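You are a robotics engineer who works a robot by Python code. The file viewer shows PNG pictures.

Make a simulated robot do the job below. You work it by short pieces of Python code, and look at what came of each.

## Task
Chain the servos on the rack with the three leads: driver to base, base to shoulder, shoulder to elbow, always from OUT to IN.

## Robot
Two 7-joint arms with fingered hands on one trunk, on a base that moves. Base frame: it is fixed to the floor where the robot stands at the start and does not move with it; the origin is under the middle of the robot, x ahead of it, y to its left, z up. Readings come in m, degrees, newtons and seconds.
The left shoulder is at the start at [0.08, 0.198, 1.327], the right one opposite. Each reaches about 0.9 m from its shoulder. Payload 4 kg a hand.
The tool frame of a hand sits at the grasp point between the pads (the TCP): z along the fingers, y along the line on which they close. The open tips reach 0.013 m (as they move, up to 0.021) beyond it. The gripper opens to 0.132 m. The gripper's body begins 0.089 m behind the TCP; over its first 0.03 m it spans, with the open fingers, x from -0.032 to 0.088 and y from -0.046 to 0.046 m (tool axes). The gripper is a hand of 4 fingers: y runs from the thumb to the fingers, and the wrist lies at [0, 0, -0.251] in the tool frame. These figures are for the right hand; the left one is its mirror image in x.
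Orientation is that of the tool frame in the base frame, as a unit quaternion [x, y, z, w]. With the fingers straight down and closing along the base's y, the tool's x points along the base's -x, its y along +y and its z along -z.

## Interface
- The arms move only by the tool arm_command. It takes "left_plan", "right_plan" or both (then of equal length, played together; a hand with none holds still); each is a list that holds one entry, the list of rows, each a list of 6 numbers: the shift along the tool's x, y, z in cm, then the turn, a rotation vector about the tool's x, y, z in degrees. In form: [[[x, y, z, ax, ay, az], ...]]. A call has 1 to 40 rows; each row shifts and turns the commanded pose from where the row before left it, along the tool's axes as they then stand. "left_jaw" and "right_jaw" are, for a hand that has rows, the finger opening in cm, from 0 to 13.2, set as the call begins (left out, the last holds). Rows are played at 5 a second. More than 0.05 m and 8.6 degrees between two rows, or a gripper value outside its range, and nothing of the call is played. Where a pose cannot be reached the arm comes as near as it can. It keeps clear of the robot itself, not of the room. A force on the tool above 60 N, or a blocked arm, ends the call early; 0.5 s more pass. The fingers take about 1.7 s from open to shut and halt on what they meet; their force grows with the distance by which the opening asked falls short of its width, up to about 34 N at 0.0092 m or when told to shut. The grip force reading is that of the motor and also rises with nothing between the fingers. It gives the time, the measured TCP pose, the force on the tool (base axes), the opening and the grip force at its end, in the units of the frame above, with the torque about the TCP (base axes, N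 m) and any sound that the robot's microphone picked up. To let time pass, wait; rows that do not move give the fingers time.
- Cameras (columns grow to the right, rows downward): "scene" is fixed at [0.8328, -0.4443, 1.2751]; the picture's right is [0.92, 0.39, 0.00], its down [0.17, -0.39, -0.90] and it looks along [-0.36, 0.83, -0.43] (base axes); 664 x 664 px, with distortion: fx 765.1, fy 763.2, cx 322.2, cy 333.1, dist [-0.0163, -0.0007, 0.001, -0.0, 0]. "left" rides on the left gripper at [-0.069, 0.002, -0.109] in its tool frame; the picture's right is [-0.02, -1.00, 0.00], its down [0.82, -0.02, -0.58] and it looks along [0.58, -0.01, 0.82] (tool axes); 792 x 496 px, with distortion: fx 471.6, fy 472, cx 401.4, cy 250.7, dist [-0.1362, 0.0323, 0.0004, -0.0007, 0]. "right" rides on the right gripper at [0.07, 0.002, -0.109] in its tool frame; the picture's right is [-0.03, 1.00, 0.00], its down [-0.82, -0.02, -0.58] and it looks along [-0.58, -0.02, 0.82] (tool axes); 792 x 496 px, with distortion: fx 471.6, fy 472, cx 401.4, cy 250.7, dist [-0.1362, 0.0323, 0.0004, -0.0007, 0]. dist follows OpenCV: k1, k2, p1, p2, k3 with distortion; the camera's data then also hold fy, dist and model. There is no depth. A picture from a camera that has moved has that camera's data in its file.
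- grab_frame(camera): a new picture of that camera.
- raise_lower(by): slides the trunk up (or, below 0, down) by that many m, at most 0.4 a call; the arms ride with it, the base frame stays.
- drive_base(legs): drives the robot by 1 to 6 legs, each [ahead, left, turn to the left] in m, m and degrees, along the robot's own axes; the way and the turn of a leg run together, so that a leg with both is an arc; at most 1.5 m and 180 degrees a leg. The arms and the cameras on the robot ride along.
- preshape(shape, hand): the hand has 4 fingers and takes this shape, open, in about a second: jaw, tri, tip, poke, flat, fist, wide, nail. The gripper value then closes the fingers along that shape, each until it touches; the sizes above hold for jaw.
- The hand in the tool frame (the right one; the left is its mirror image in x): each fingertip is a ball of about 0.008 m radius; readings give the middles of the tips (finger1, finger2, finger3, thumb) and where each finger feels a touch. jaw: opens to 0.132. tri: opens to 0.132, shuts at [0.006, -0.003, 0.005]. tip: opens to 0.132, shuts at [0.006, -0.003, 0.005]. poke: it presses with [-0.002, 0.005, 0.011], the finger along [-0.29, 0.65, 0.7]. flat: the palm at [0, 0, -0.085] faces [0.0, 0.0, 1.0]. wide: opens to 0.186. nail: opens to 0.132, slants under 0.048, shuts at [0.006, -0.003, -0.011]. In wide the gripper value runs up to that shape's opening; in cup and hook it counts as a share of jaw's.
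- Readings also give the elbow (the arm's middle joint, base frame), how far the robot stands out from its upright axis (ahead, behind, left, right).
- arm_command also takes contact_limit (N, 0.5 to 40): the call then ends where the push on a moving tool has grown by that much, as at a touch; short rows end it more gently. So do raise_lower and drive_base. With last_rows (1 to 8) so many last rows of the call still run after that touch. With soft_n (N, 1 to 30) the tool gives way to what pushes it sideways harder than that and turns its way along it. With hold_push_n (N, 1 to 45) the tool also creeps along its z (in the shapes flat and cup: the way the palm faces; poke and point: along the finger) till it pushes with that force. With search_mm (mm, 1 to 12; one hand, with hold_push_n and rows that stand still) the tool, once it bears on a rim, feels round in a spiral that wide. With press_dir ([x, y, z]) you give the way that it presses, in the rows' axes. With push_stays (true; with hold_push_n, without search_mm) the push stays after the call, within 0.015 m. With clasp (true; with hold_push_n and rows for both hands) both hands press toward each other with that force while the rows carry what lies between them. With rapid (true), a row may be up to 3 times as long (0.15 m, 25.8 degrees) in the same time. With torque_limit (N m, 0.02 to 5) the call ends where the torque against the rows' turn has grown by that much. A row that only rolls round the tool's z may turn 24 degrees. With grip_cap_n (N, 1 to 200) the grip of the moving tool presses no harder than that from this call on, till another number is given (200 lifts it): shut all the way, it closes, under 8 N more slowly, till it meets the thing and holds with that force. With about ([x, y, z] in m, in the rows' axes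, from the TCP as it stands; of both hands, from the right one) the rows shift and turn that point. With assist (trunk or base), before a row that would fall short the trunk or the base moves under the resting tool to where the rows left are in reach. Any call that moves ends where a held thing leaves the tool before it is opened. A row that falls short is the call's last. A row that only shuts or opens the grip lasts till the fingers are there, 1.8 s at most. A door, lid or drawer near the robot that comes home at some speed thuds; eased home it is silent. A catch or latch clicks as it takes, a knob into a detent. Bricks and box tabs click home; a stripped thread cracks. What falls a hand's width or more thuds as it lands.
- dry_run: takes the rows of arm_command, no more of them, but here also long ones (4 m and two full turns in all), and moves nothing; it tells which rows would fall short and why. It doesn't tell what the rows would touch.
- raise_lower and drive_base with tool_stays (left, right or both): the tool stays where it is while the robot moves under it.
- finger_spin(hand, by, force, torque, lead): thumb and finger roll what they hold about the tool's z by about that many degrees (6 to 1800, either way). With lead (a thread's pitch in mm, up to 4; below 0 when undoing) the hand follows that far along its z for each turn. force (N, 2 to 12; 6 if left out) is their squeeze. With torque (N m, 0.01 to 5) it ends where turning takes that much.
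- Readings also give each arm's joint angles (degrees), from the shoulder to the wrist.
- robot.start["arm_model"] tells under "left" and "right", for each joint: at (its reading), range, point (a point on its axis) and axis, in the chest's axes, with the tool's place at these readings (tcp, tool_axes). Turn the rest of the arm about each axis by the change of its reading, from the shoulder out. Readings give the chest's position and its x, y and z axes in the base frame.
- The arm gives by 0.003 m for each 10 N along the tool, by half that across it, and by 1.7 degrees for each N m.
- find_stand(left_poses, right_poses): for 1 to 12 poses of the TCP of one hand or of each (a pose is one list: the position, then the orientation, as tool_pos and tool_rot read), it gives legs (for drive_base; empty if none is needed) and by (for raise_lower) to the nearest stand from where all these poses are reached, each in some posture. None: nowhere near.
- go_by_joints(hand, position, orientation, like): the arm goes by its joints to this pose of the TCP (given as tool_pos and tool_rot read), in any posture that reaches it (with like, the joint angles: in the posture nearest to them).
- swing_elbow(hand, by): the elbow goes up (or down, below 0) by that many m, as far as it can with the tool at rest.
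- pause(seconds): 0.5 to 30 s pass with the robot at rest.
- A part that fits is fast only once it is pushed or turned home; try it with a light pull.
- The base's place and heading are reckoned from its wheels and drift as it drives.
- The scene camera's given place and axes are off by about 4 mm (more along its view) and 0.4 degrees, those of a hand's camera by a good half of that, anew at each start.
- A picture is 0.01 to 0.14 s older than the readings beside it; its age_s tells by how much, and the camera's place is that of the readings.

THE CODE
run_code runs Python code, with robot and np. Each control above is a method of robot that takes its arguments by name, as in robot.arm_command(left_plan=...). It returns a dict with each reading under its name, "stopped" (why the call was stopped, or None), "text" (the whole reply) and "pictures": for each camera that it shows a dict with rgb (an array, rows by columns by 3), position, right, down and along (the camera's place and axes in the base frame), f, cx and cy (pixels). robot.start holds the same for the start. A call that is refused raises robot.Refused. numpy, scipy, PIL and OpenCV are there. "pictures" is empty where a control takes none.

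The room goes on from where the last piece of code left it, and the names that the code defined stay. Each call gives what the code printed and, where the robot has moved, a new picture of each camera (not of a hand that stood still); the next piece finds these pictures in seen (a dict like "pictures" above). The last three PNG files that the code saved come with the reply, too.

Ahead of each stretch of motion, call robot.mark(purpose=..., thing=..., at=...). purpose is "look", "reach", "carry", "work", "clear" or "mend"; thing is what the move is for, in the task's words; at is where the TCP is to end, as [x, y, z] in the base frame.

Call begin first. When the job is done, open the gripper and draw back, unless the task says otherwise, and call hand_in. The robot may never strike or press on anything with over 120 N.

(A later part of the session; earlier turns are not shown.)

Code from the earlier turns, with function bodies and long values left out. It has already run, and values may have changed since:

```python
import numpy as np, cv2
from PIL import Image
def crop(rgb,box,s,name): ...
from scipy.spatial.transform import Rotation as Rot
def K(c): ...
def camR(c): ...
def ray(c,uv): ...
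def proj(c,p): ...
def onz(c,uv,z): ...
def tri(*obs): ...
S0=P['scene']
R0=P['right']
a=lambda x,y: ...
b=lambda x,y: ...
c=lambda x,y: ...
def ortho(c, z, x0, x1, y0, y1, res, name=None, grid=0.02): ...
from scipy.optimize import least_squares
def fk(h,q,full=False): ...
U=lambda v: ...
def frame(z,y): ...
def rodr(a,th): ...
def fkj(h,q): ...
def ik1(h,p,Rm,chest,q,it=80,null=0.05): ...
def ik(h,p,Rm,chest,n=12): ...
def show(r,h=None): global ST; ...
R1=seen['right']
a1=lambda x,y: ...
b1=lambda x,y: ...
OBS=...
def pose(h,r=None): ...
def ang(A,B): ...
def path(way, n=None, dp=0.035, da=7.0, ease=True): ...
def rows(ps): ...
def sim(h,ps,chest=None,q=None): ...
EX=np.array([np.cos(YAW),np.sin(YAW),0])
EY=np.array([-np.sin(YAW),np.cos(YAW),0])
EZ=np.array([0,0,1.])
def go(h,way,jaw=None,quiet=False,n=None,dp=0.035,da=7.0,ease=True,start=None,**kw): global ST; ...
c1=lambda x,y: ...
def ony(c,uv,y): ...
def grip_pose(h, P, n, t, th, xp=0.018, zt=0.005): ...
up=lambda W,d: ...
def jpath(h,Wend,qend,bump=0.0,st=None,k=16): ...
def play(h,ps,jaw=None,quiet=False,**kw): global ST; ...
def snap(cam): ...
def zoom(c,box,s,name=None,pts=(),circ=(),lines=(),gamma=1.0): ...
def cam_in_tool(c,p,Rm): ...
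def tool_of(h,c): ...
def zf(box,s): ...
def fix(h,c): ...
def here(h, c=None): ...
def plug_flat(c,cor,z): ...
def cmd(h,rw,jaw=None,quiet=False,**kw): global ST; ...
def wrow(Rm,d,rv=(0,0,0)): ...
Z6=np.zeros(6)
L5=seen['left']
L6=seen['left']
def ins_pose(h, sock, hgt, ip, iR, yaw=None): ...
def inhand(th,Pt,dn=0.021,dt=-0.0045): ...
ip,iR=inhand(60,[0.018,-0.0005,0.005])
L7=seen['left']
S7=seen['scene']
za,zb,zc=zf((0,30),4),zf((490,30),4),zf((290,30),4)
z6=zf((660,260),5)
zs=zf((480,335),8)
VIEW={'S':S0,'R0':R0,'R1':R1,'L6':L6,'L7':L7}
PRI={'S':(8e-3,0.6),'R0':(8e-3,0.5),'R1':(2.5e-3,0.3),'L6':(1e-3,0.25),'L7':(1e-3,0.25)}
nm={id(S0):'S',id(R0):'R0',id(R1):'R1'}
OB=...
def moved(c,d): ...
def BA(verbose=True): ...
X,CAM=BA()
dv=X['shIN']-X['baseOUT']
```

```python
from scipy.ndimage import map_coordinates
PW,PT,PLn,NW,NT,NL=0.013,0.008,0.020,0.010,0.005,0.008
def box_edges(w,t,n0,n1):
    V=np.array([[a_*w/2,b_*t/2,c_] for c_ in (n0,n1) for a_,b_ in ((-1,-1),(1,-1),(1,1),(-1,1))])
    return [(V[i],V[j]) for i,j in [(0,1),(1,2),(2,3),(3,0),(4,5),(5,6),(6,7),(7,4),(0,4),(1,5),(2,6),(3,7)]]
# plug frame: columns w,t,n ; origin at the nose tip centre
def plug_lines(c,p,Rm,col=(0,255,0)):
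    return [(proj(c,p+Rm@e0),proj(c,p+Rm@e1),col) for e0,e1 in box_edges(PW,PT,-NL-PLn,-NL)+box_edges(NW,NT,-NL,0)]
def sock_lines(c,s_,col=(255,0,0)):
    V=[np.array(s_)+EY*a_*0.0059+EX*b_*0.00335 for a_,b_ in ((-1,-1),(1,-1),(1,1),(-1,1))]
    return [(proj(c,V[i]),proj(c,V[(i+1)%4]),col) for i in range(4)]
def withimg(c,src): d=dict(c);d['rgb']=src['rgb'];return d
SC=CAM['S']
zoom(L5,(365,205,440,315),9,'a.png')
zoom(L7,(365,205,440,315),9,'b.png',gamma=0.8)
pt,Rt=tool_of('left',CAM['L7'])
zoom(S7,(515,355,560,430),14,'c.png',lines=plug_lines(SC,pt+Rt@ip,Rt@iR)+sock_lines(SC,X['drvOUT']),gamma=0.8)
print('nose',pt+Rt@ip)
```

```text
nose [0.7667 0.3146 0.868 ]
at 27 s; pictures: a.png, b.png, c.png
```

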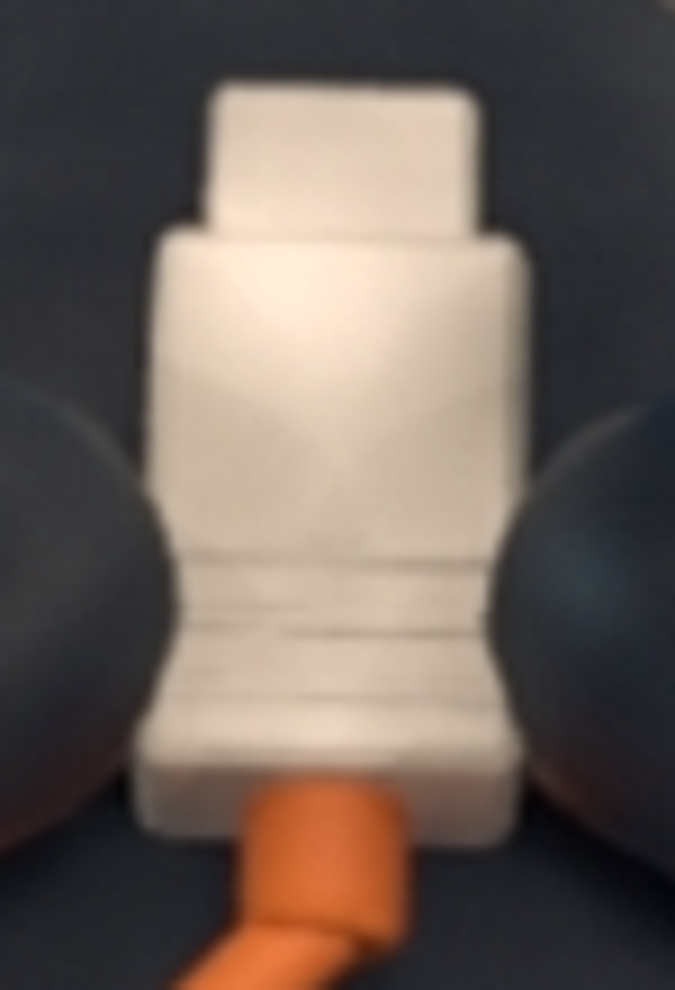

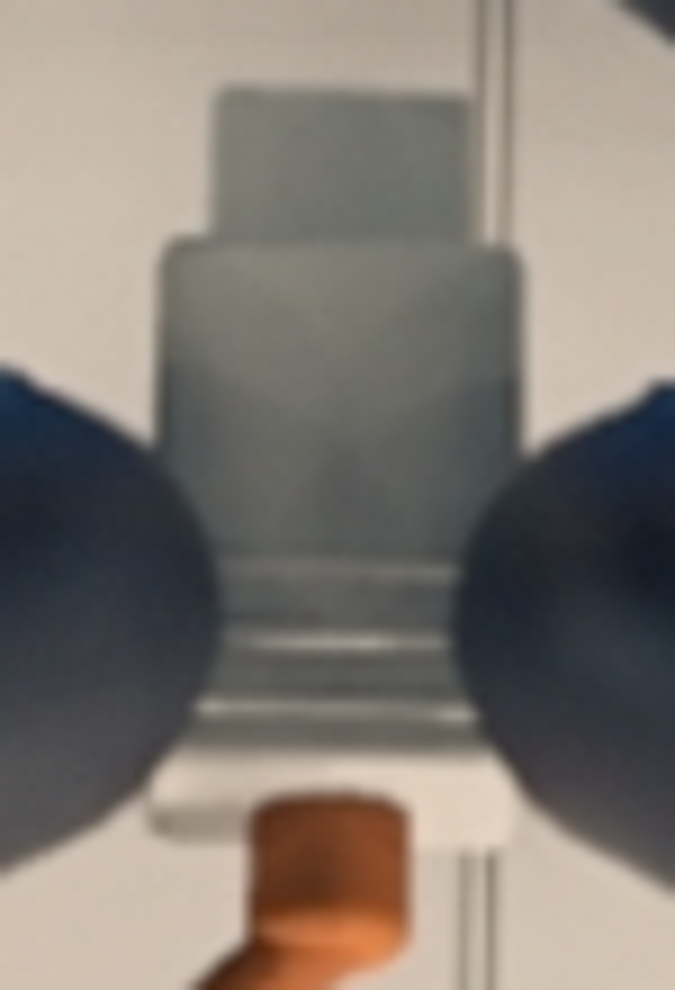

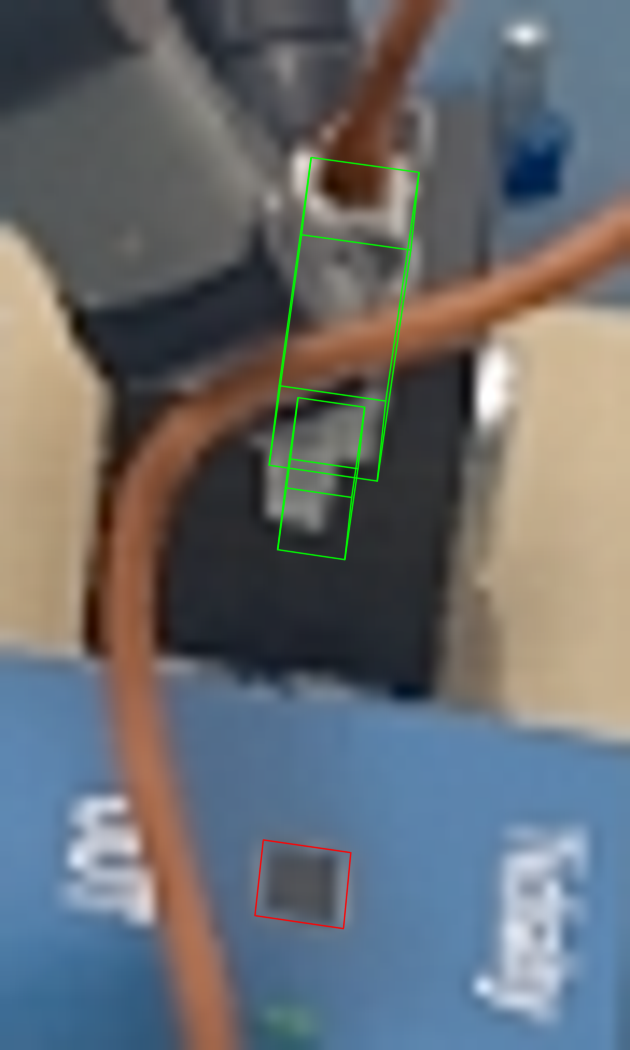

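```python
NT=0.0045
def PP(w,t,n): return np.array([w,t,n])
def fit_plug(p0,R0_,obs,rs=1.5,ps=0.004):
    def un(x): return p0+x[:3],Rot.from_rotvec(x[3:]).as_matrix()@R0_
    def f(x):
        p,Rm=un(x);res=[]
        for c_,pt_,uv in obs: res+=list((proj(c_,p+Rm@pt_)-uv)/0.4)
        return np.r_[res,x[:3]/ps,np.degrees(x[3:])/rs]
    s_=least_squares(f,np.zeros(6),x_scale=[1e-3]*3+[1e-2]*3);p,Rm=un(s_.x)
    print('shift mm',(s_.x[:3]*1000).round(2),'rot deg',np.degrees(s_.x[3:]).round(2),'res px',(s_.fun[:-6]*0.4).round(1))
    return p,Rm
Rp=Rt@iR;print('w axis',Rp[:,0])
z_=zf((365,205),9);z2=zf((515,355),14);C7=CAM['L7']
sg=np.sign(Rp[:,0]@C7['right'])  # +w to the picture's right?
sy=np.sign(Rp[:,0]@-EY)
obs=[(C7,PP(-sg*NW/2,NT/2,0),z_(213,90)),(C7,PP(sg*NW/2,NT/2,0),z_(474,95)),(C7,PP(-sg*PW/2,PT/2,-NL),z_(162,238)),(C7,PP(sg*PW/2,PT/2,-NL),z_(524,245)),
 (C7,PP(-sg*PW/2,-PT/2,-NL-PLn),z_(146,842)),(C7,PP(sg*PW/2,-PT/2,-NL-PLn),z_(517,850)),
 (SC,PP(sy*NW/2,NT/2,0),z2(264,524)),(SC,PP(sy*NW/2,-NT/2,0),z2(323,533)),(SC,PP(sy*PW/2,-PT/2,-NL),z2(370,462))]
pp,Rp=fit_plug(pt+Rt@ip,Rp,obs)
pp2,Rp2=fit_plug(pt+Rt@ip,Rt@iR,obs[:6])
print(pp,pp2,X['drvOUT'])
zoom(S7,(515,355,560,430),14,'c.png',lines=plug_lines(SC,pp,Rp)+sock_lines(SC,X['drvOUT']),gamma=0.8)
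zoom(L7,(365,205,440,315),9,'b.png',gamma=0.8,lines=plug_lines(C7,pp,Rp))
```

```text
w axis [ 0.0987 -0.9951 -0.0045]
shift mm [-0.08  0.21  1.37] rot deg [ 0.6  -7.34 -1.16] res px [-0.9 -1.2  0.7 -0.9 -0.4 -0.6  0.7 -0.2 -0.6  1.2  0.6  1.3  1.2  0.8  1.3  0.4 -0.5 -0.4]
shift mm [ 4.24  0.83 -1.01] rot deg [ 0.58 -4.54  0.04] res px [-0.3 -0.5  0.4 -0.4  0.1  0.5 -0.1  0.5  0.3  0.  -0.2 -0.1]
[0.7666 0.3148 0.8693] [0.7709 0.3154 0.8669] [0.7693 0.3159 0.8354]
at 27 s; pictures: c.png, b.png
```

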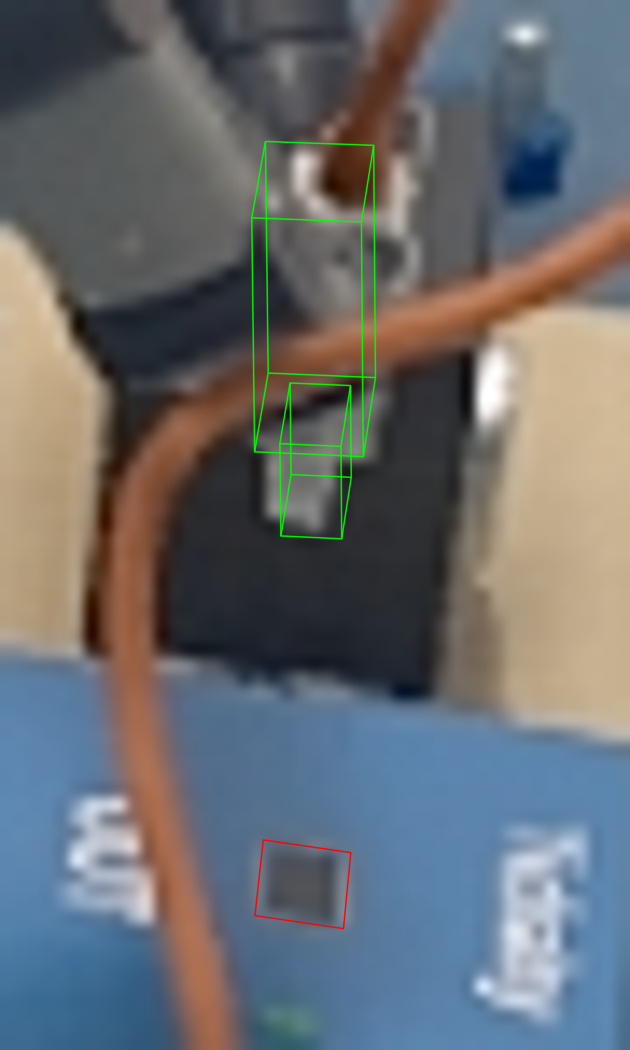

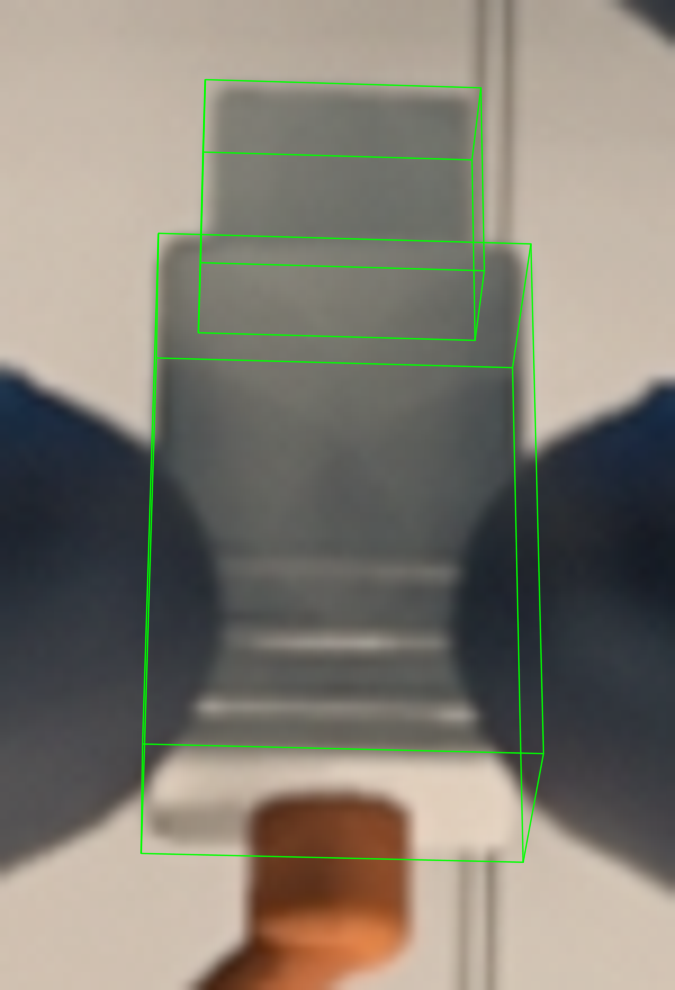

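```python
obs=[(C7,PP(0,NT/2,-0.0003),z_(343.5,92.5)),(C7,PP(0,PT/2,-NL-0.0003),z_(343,241.5)),(C7,PP(0,-PT/2,-NL-PLn+0.0003),z_(332,846)),
 (SC,PP(sy*NW/2,0,-0.0003),z2(293.5,528.5))]
pp,Rp=fit_plug(pt+Rt@ip,Rt@iR,obs,rs=0.3)
print(pp,X['drvOUT'],(pp-X['drvOUT'])*1000,Rp)
zoom(S7,(515,355,560,430),14,'c.png',lines=plug_lines(SC,pp,Rp)+sock_lines(SC,X['drvOUT']),gamma=0.8)
ip1=Rt.T@(pp-pt);iR1=Rt.T@Rp;print(ip,ip1)
```

```text
shift mm [-0.92  0.2   0.93] rot deg [ 0.03 -0.26 -0.02] res px [ 0.1 -2.   0.   1.  -0.   1.   0.5  0.6]
[0.7658 0.3148 0.8689] [0.7693 0.3159 0.8354] [-3.497  -1.167  33.5136] [[ 0.0983 -0.9951 -0.005 ]
 [-0.9951 -0.0983  0.004 ]
 [-0.0045  0.0045 -1.    ]]
[ 0.0114 -0.0005  0.0254] [ 0.0111 -0.0008  0.0242]
at 27 s; pictures: c.png
```

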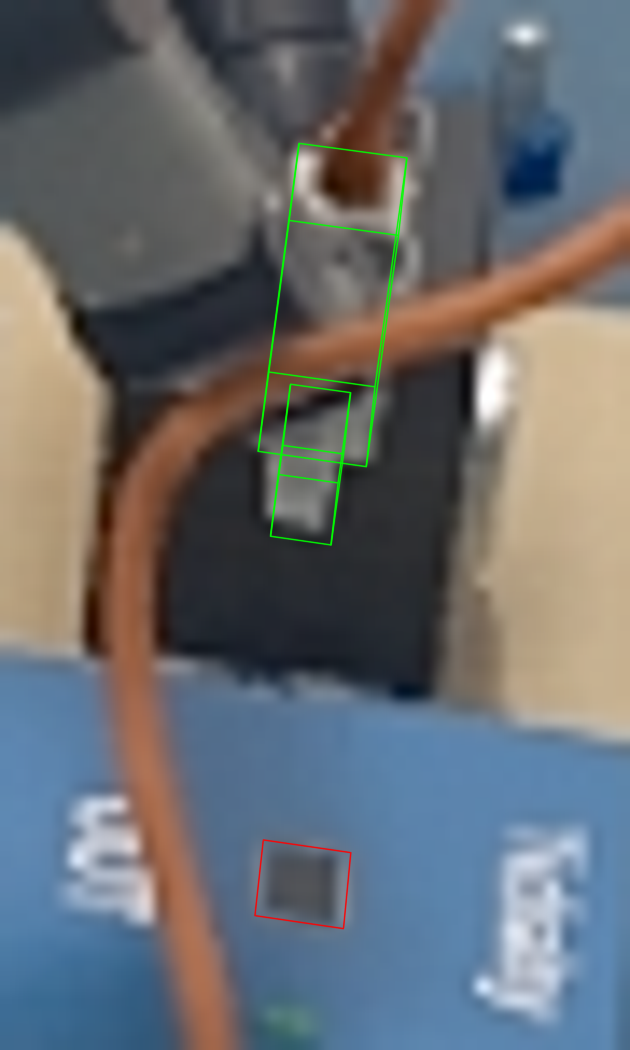

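```python
def nudge(h,d,Rm,rv=(0,0,0),step=0.012,**kw):
    d=np.array(d,float);k=max(1,int(np.ceil(np.linalg.norm(d)/step)))
    return cmd(h,[wrow(Rm,d/k,np.array(rv)/k)]*k,**kw)
d=X['drvOUT']+[0,0,0.004]-pp
r=nudge('left',d,Rt,step=0.008)
```

```text
time: 28.5
left_tool_pos: [0.7486, 0.3126, 0.8561]
left_tool_rot: [0.966, 0.049, 0.255, -0.012]
left_wrist_force: [0.3, 0.7, -0.4]
left_wrist_torque: [-0.02, -0.03, -0.01]
left_width: 0.0033
left_grip_force: 14.2
left_shape: tip
left_fingertips: [[-0.0184, 0.0036, 0.003], [0.0179, 0.011, 0.0052], [0.018, -0.0121, 0.0049], [-0.018, -0.0062, 0.0046]]
left_touch: [-, [0.0181, 0.0062, 0.0047], [0.0176, -0.0075, 0.0051], -]
left_joint angles: [-21.6, 5.9, 30.2, 65.5, 12.9, -89.5, -36.0]
left_elbow: [0.3386, 0.4123, 1.0496]
left joints allow a turn about the tool's z of: [130.0, -210.0]
chest position: [0.1263, 0.2656, 1.3302]
at 28 s; pictures: scene, left
```

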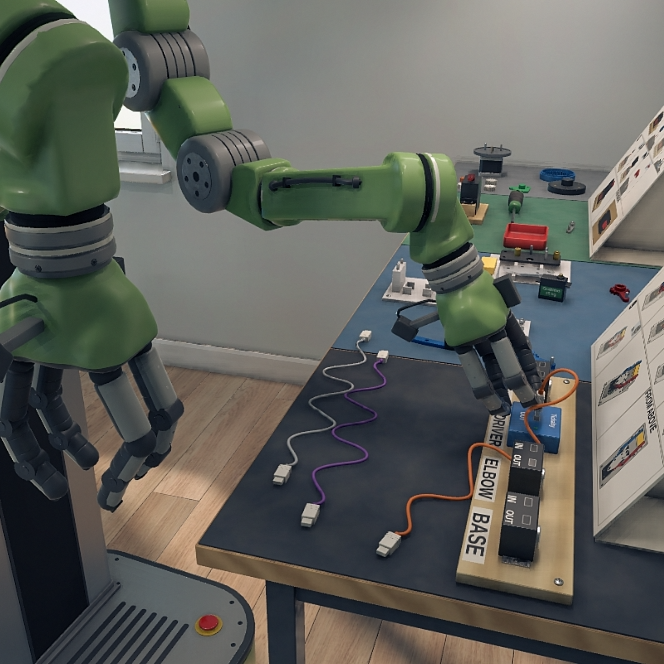

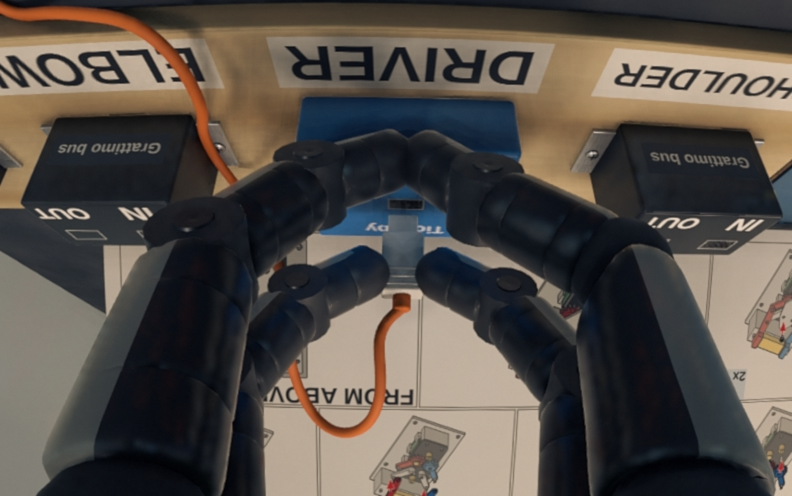

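```python
L8=seen['left'];S8=seen['scene']
zoom(L8,(365,180,445,260),12,'a.png',gamma=0.6)
pe=pp+d
zoom(S8,(515,385,560,440),16,'b.png',gamma=0.8)
zoom(S8,(515,385,560,440),16,'c.png',lines=plug_lines(SC,pe,Rp)+sock_lines(SC,X['drvOUT']),gamma=0.8)
```

```text
at 28 s; pictures: a.png, b.png, c.png
```

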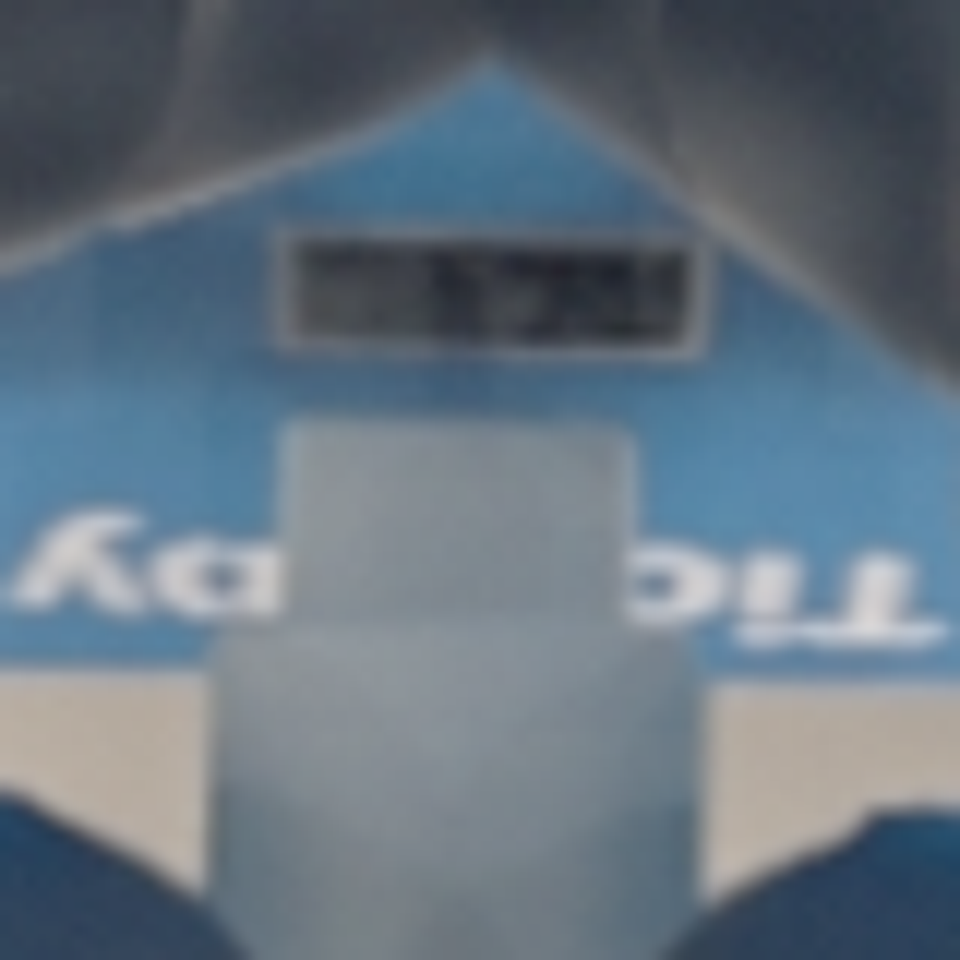

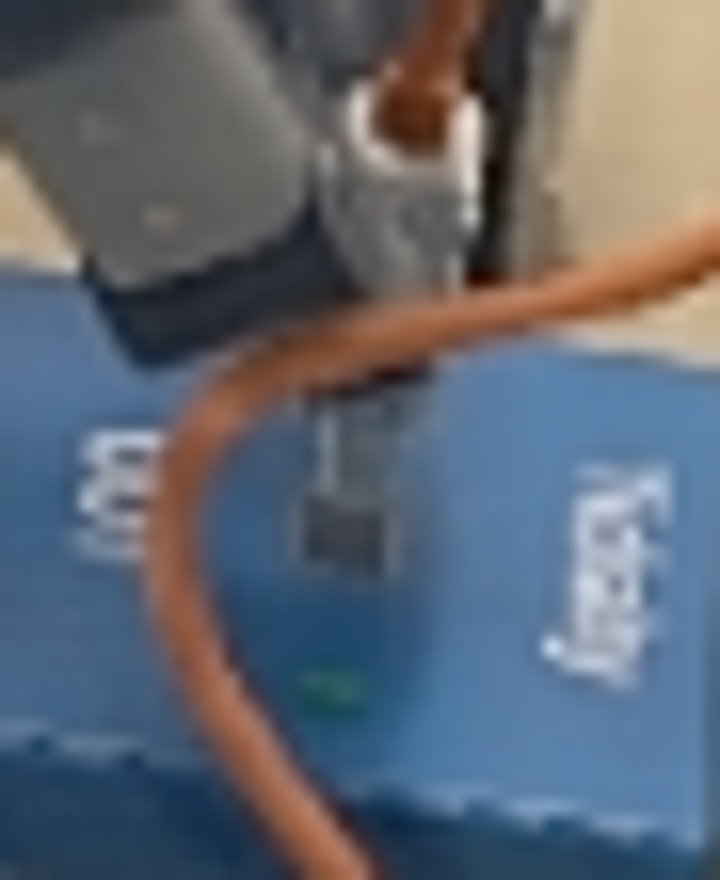

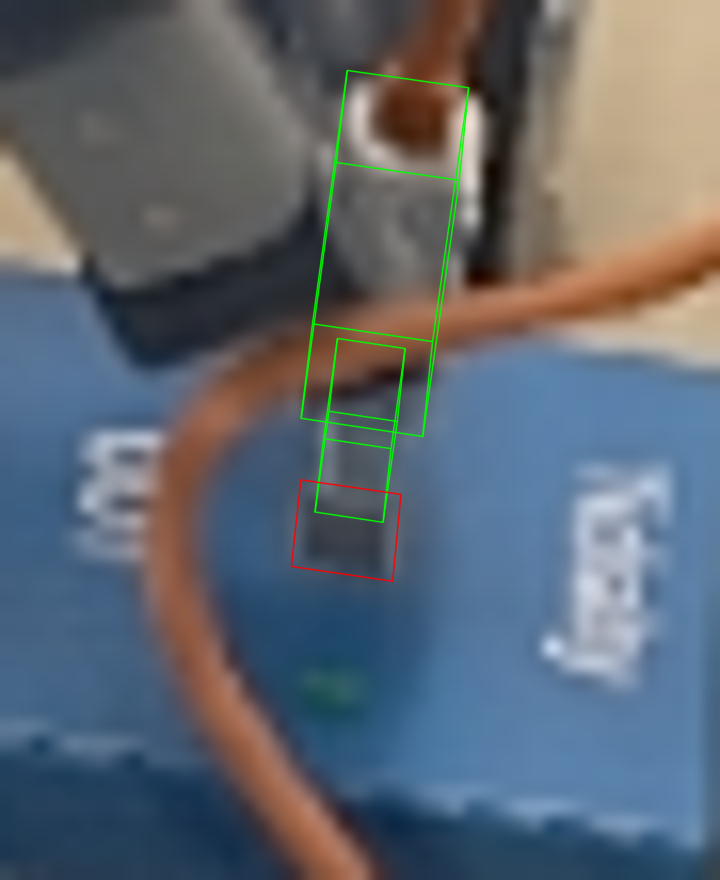

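```python
pt,Rt=here('left',L8);zA=pt[2];print(pt)
robot.mark(purpose='work',thing='plug into driver OUT',at=list(map(float,pt-[0,0,0.013])))
rw=[wrow(Rt,0.00092*EY-0.0004*EX-0.002*EZ)]+[wrow(Rt,-0.0015*EZ)]*9
r=cmd('left',rw,contact_limit=4)
```

```text
[0.749  0.3115 0.8562]
time: 30.0
left_tool_pos: [0.7485, 0.3147, 0.8509]
left_tool_rot: [0.966, 0.049, 0.255, -0.012]
left_wrist_force: [0.2, 0.8, 0.3]
left_wrist_torque: [-0.01, -0.03, -0.01]
left_width: 0.0035
left_grip_force: 14.1
left_shape: tip
left_fingertips: [[-0.0184, 0.0036, 0.003], [0.0179, 0.011, 0.0052], [0.0185, -0.012, 0.0041], [-0.018, -0.0062, 0.0046]]
left_touch: [-, [0.0192, 0.0056, 0.0046], [0.018, -0.0077, 0.0042], -]
left_joint angles: [-21.4, 5.6, 30.0, 65.5, 12.7, -88.7, -36.4]
left_elbow: [0.3361, 0.4145, 1.0466]
left joints allow a turn about the tool's z of: [130.0, -210.0]
chest position: [0.1262, 0.2657, 1.3301]
stopped in row 5 (left hand): the force on the tool changed by as much as was asked; the commanded pose now lies on the row's line, as far along as the tool got
at 30 s; pictures: scene, left
```

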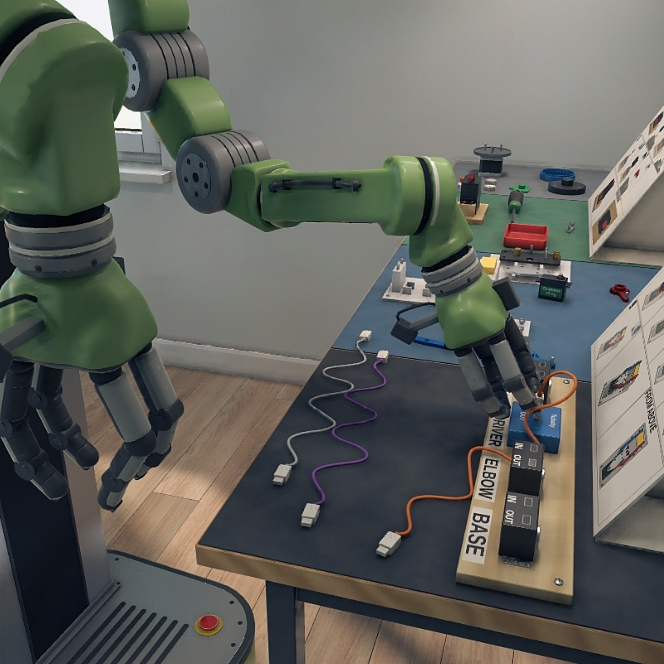

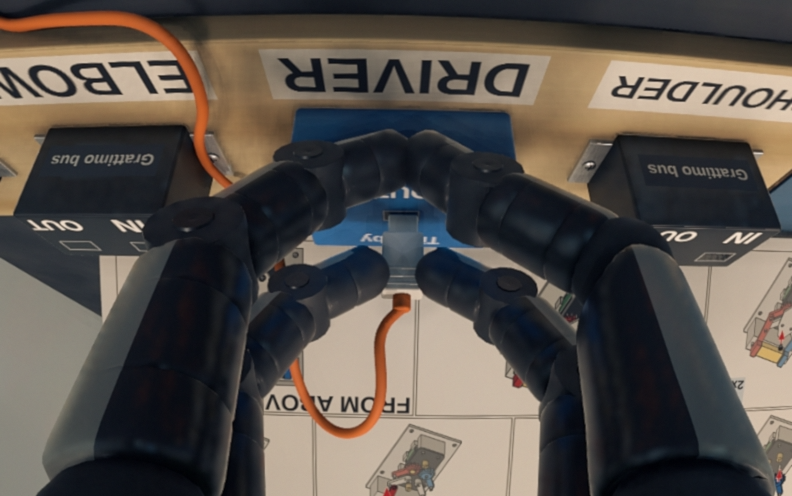

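```python
L9=seen['left'];S9=seen['scene']
zoom(L9,(365,190,445,260),12,'a.png',gamma=0.6)
zoom(S9,(515,385,560,440),16,'b.png',gamma=0.8)
print(here('left',L9)[0])
```

```text
[0.7482 0.3131 0.8529]
at 30 s; pictures: a.png, b.png
```

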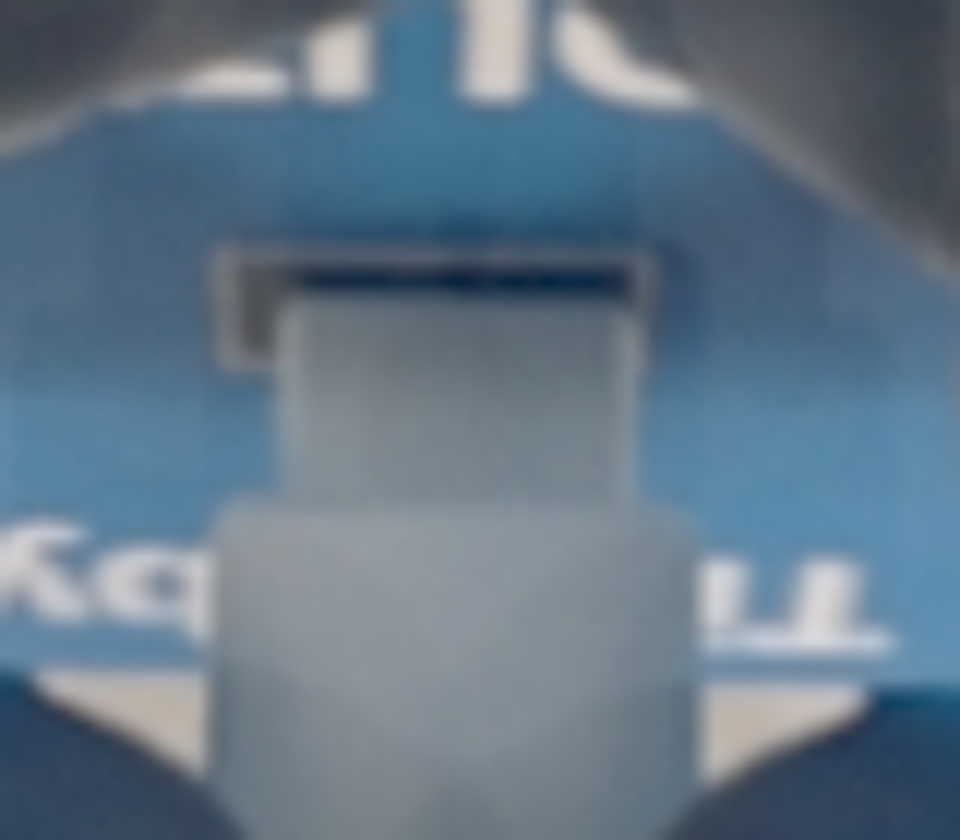

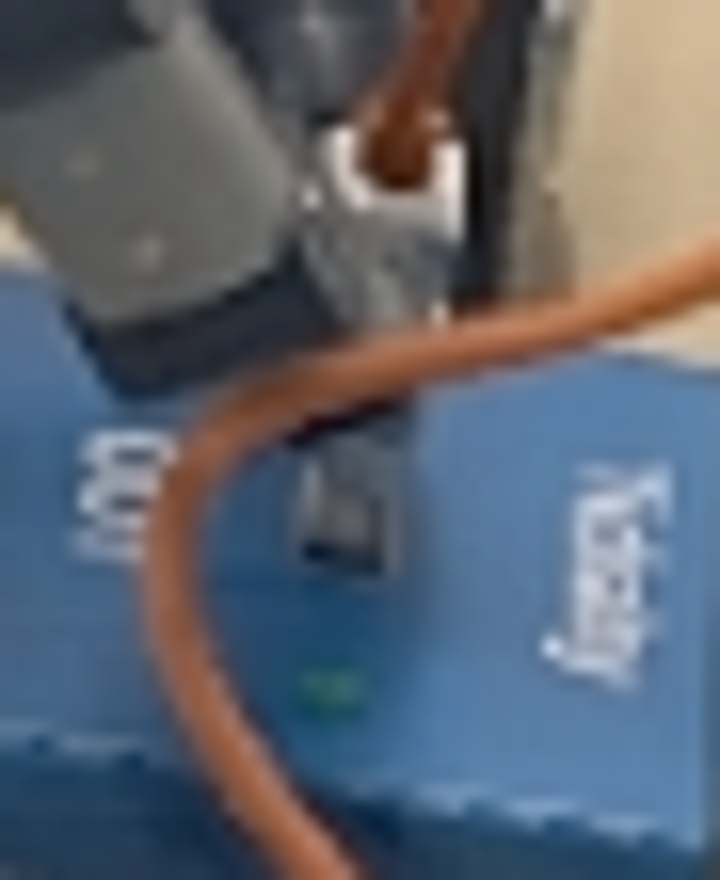

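```python
rw=[wrow(Rt,-0.00065*EY+0.0001*EX),Z6]+[wrow(Rt,-0.0012*EZ)]*9
r=cmd('left',rw,contact_limit=6)
def look(box=(365,190,445,260),sb=(515,385,560,440),h='left'):
    global LL,SS
    LL=snap(h)['pictures'][h];SS=snap('scene')['pictures']['scene']
    A=zoom(LL,box,9,gamma=0.6);B=zoom(SS,sb,12,gamma=0.8)
    Hh=max(A.shape[0],B.shape[0]);im=np.zeros((Hh,A.shape[1]+B.shape[1],3),np.uint8);im[:A.shape[0],:A.shape[1]]=A;im[:B.shape[0],A.shape[1]:]=B
    Image.fromarray(im).save('a.png');print('tool from camera',here(h,LL)[0])
look()
```

```text
time: 32.5
left_tool_pos: [0.7475, 0.3131, 0.8486]
left_tool_rot: [0.965, 0.05, 0.258, -0.012]
left_wrist_force: [-1.8, -0.2, 2.0]
left_wrist_torque: [0.01, -0.01, 0.01]
left_width: 0.0035
left_grip_force: 13.4
left_shape: tip
left_fingertips: [[-0.0184, 0.0036, 0.003], [0.0182, 0.0112, 0.0036], [0.0185, -0.012, 0.0041], [-0.018, -0.0062, 0.0046]]
left_touch: [-, [0.0182, 0.0063, 0.004], [0.0181, -0.0073, 0.0033], -]
left_joint angles: [-21.5, 5.7, 29.6, 65.2, 12.1, -87.6, -36.5]
left_elbow: [0.3353, 0.4136, 1.0463]
left joints allow a turn about the tool's z of: [130.0, -210.0]
chest position: [0.1251, 0.2659, 1.33]
stopped in row 10 (left hand): the force on the tool changed by as much as was asked; the commanded pose now lies on the row's line, as far along as the tool got
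tool from camera [0.7479 0.3125 0.8491]
at 33 s; pictures: scene, left, a.png
```

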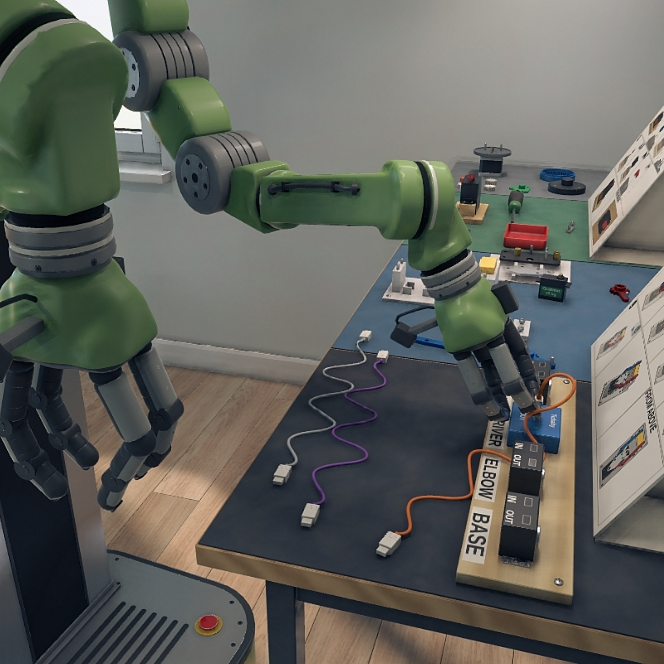

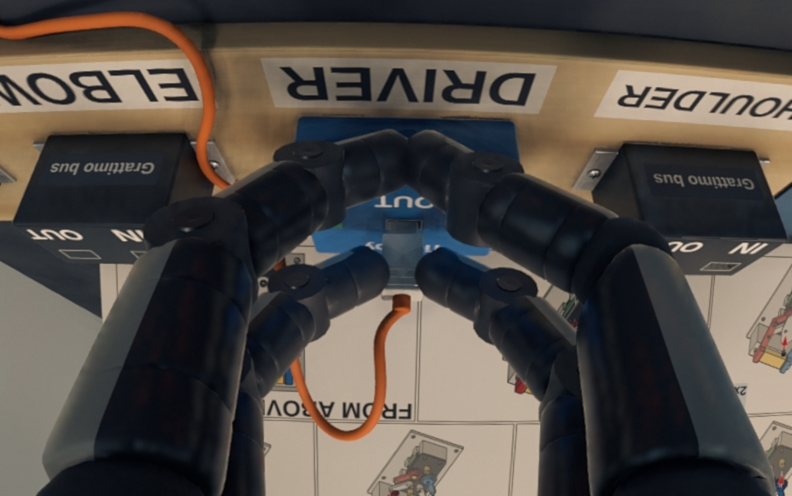

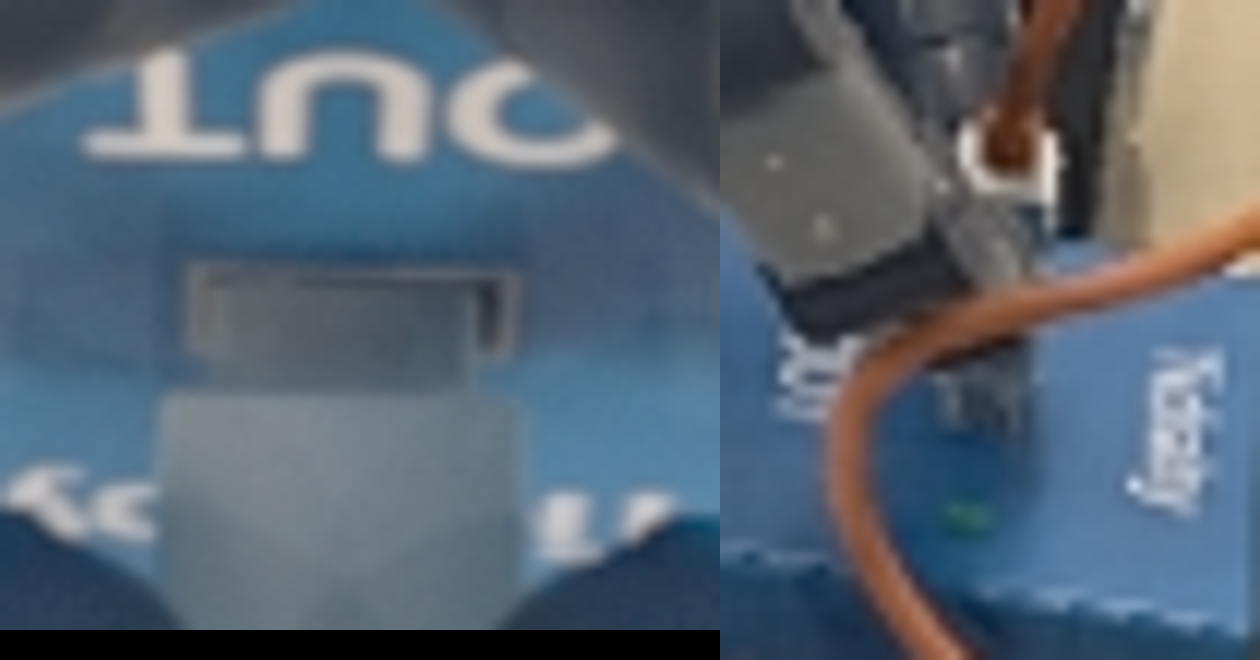

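```python
r=cmd('left',[Z6]*8,hold_push_n=12,press_dir=Rt.T@-EZ,grip_cap_n=20,jaw=0)
look()
```

```text
time: 34.4
left_tool_pos: [0.7488, 0.3131, 0.8452]
left_tool_rot: [0.963, 0.051, 0.264, -0.011]
left_wrist_force: [-4.1, 0.3, 11.8]
left_mean force: [-3.83, 0.15, 8.7]
left_wrist_torque: [0.04, -0.15, 0.01]
left_width: 0.0035
left_grip_force: 20.3
left_shape: tip
left_fingertips: [[-0.0184, 0.0036, 0.003], [0.0182, 0.0112, 0.0036], [0.0185, -0.012, 0.0041], [-0.0181, -0.0053, 0.0035]]
left_touch: [-, [0.0174, 0.0057, 0.0044], [0.018, -0.0071, 0.0039], -]
left_joint angles: [-21.6, 5.9, 28.9, 64.8, 11.0, -85.8, -36.7]
left_elbow: [0.3327, 0.4121, 1.0442]
left joints allow a turn about the tool's z of: [130.0, -210.0]
chest position: [0.1232, 0.2661, 1.3315]
tool from camera [0.7471 0.3123 0.8441]
at 34 s; pictures: scene, left, a.png
```

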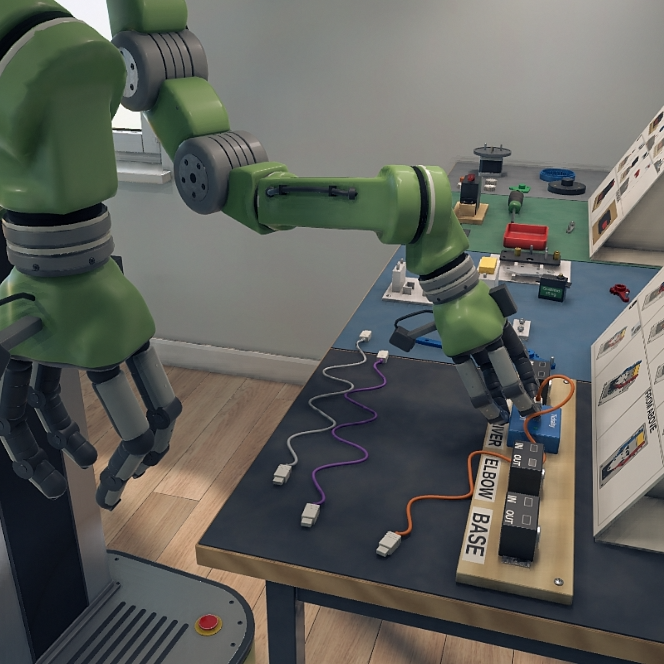

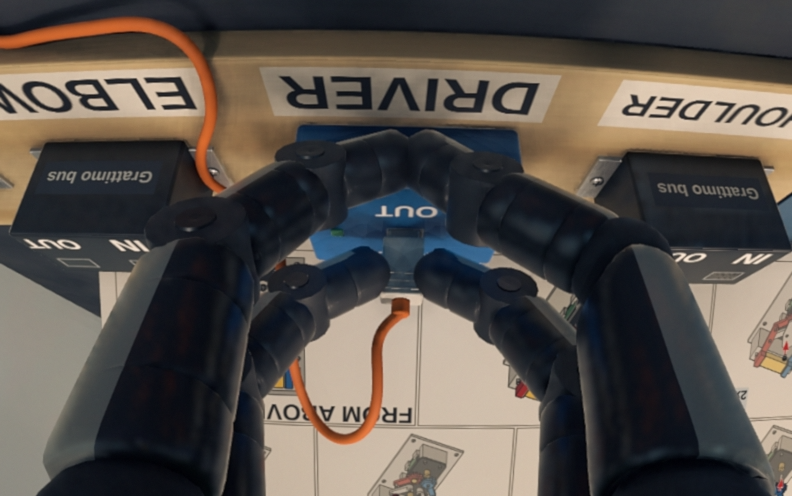

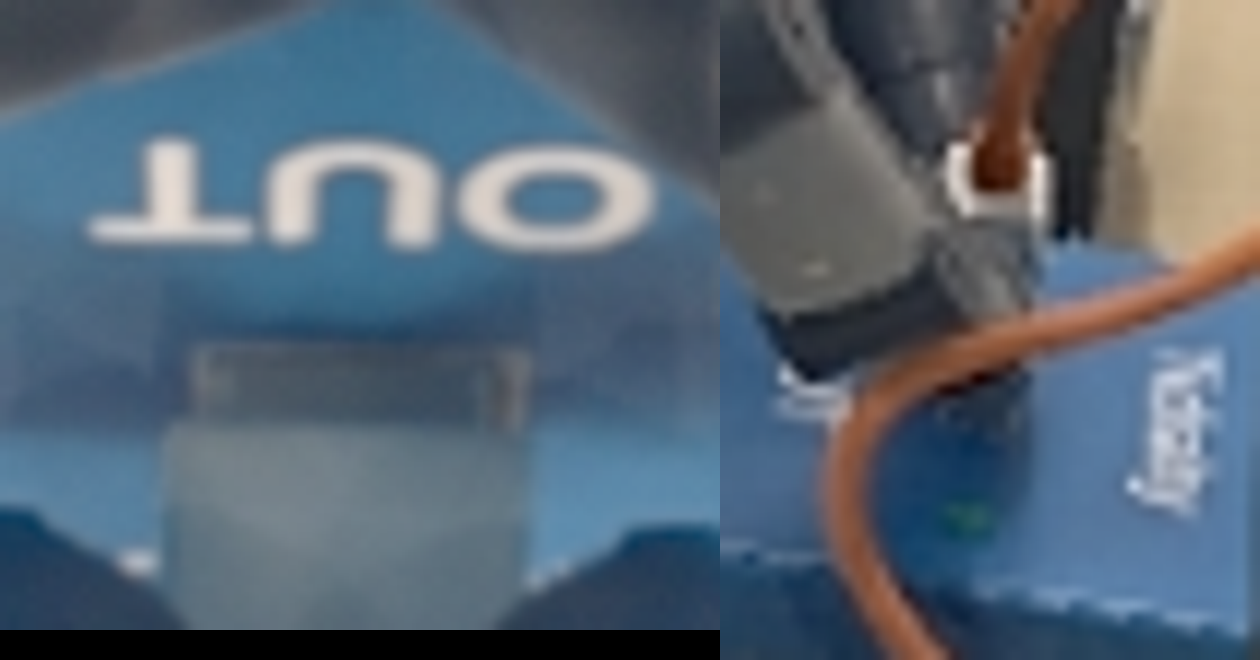

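```python
r=cmd('left',[wrow(Rt,-0.0006*EX+0.0001*EY),wrow(Rt,-0.0006*EX)]+[Z6]*7,hold_push_n=18,press_dir=Rt.T@-EZ,grip_cap_n=25,jaw=0)
look()
```

```text
time: 35.9
left_tool_pos: [0.7476, 0.3136, 0.8411]
left_tool_rot: [0.962, 0.051, 0.266, -0.011]
left_wrist_force: [-4.5, 1.6, 4.9]
left_mean force: [-2.81, 0.76, 13.06]
left_wrist_torque: [0.01, -0.01, 0.03]
left_width: 0.0042
left_grip_force: 24.8
left_shape: tip
left_fingertips: [[-0.0184, 0.0036, 0.003], [0.0182, 0.0112, 0.0036], [0.0185, -0.012, 0.0041], [-0.0181, -0.0053, 0.0035]]
left_touch: [-, [0.0177, 0.0063, 0.0045], [0.0179, -0.0075, 0.0041], -]
left_joint angles: [-21.7, 5.3, 28.8, 65.2, 10.4, -84.9, -36.7]
left_elbow: [0.3322, 0.4149, 1.0442]
left joints allow a turn about the tool's z of: [130.0, -210.0]
chest position: [0.1256, 0.2651, 1.33]
heard: snap
stopped in row 6 (left hand): the held thing left the tool; the commanded pose is now the measured one
tool from camera [0.7486 0.3132 0.8421]
at 36 s; pictures: scene, left, a.png
```

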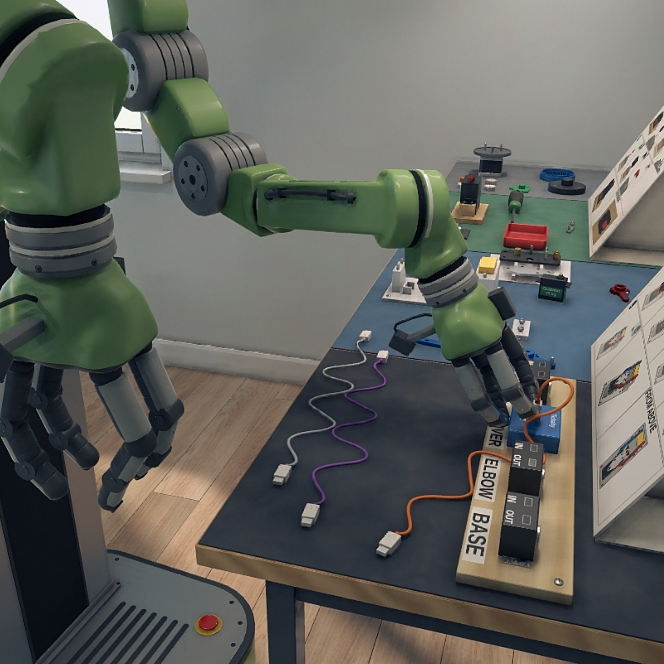

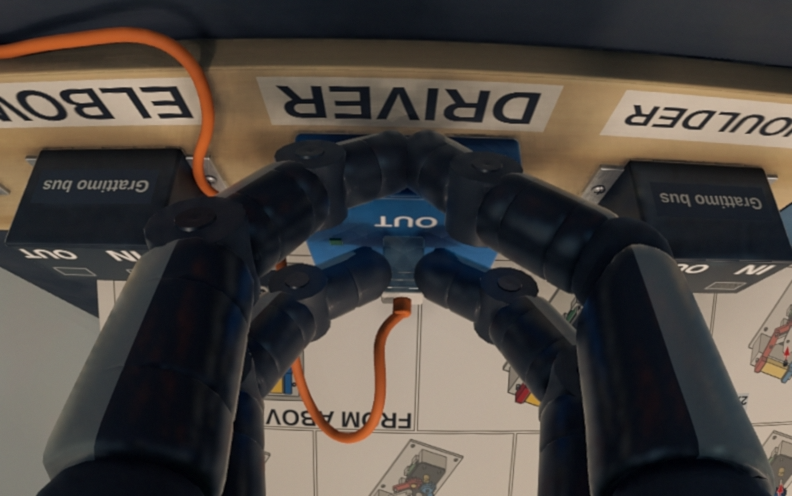

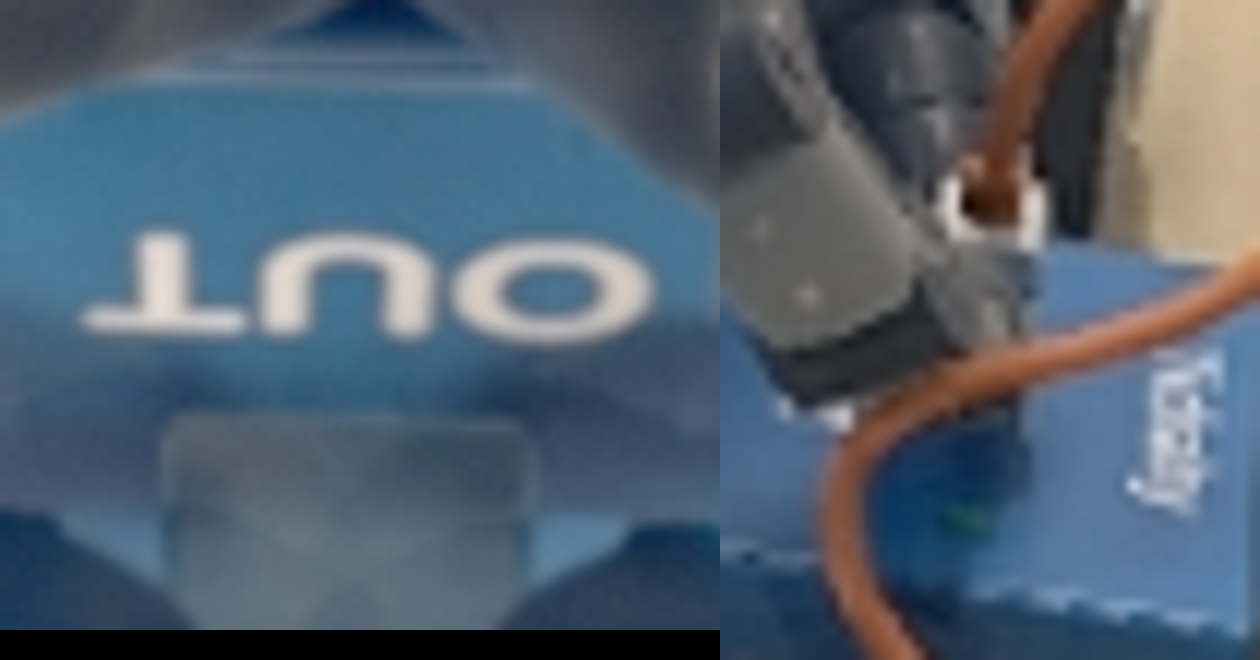

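```python
r=cmd('left',[wrow(Rt,-0.0004*EX+0.0015*EZ),wrow(Rt,0.0015*EZ),Z6,Z6])
look()
```

```text
time: 36.8
left_tool_pos: [0.7476, 0.3136, 0.8416]
left_tool_rot: [0.963, 0.052, 0.265, -0.012]
left_wrist_force: [-3.6, 0.7, -0.3]
left_mean force: [-2.25, 1.31, 0.09]
left_wrist_torque: [0.0, 0.0, 0.03]
left_width: 0.0038
left_grip_force: 24.7
left_shape: tip
left_fingertips: [[-0.0184, 0.0036, 0.003], [0.0182, 0.0112, 0.0036], [0.0185, -0.012, 0.0041], [-0.0181, -0.0053, 0.0035]]
left_touch: [-, [0.0179, 0.0061, 0.0035], [0.0178, -0.0068, 0.0035], -]
left_joint angles: [-21.7, 5.3, 28.9, 65.1, 10.6, -85.2, -36.6]
left_elbow: [0.3343, 0.4149, 1.0455]
left joints allow a turn about the tool's z of: [130.0, -210.0]
chest position: [0.1259, 0.2655, 1.3301]
tool from camera [0.7478 0.312  0.841 ]
at 37 s; pictures: scene, a.png
```

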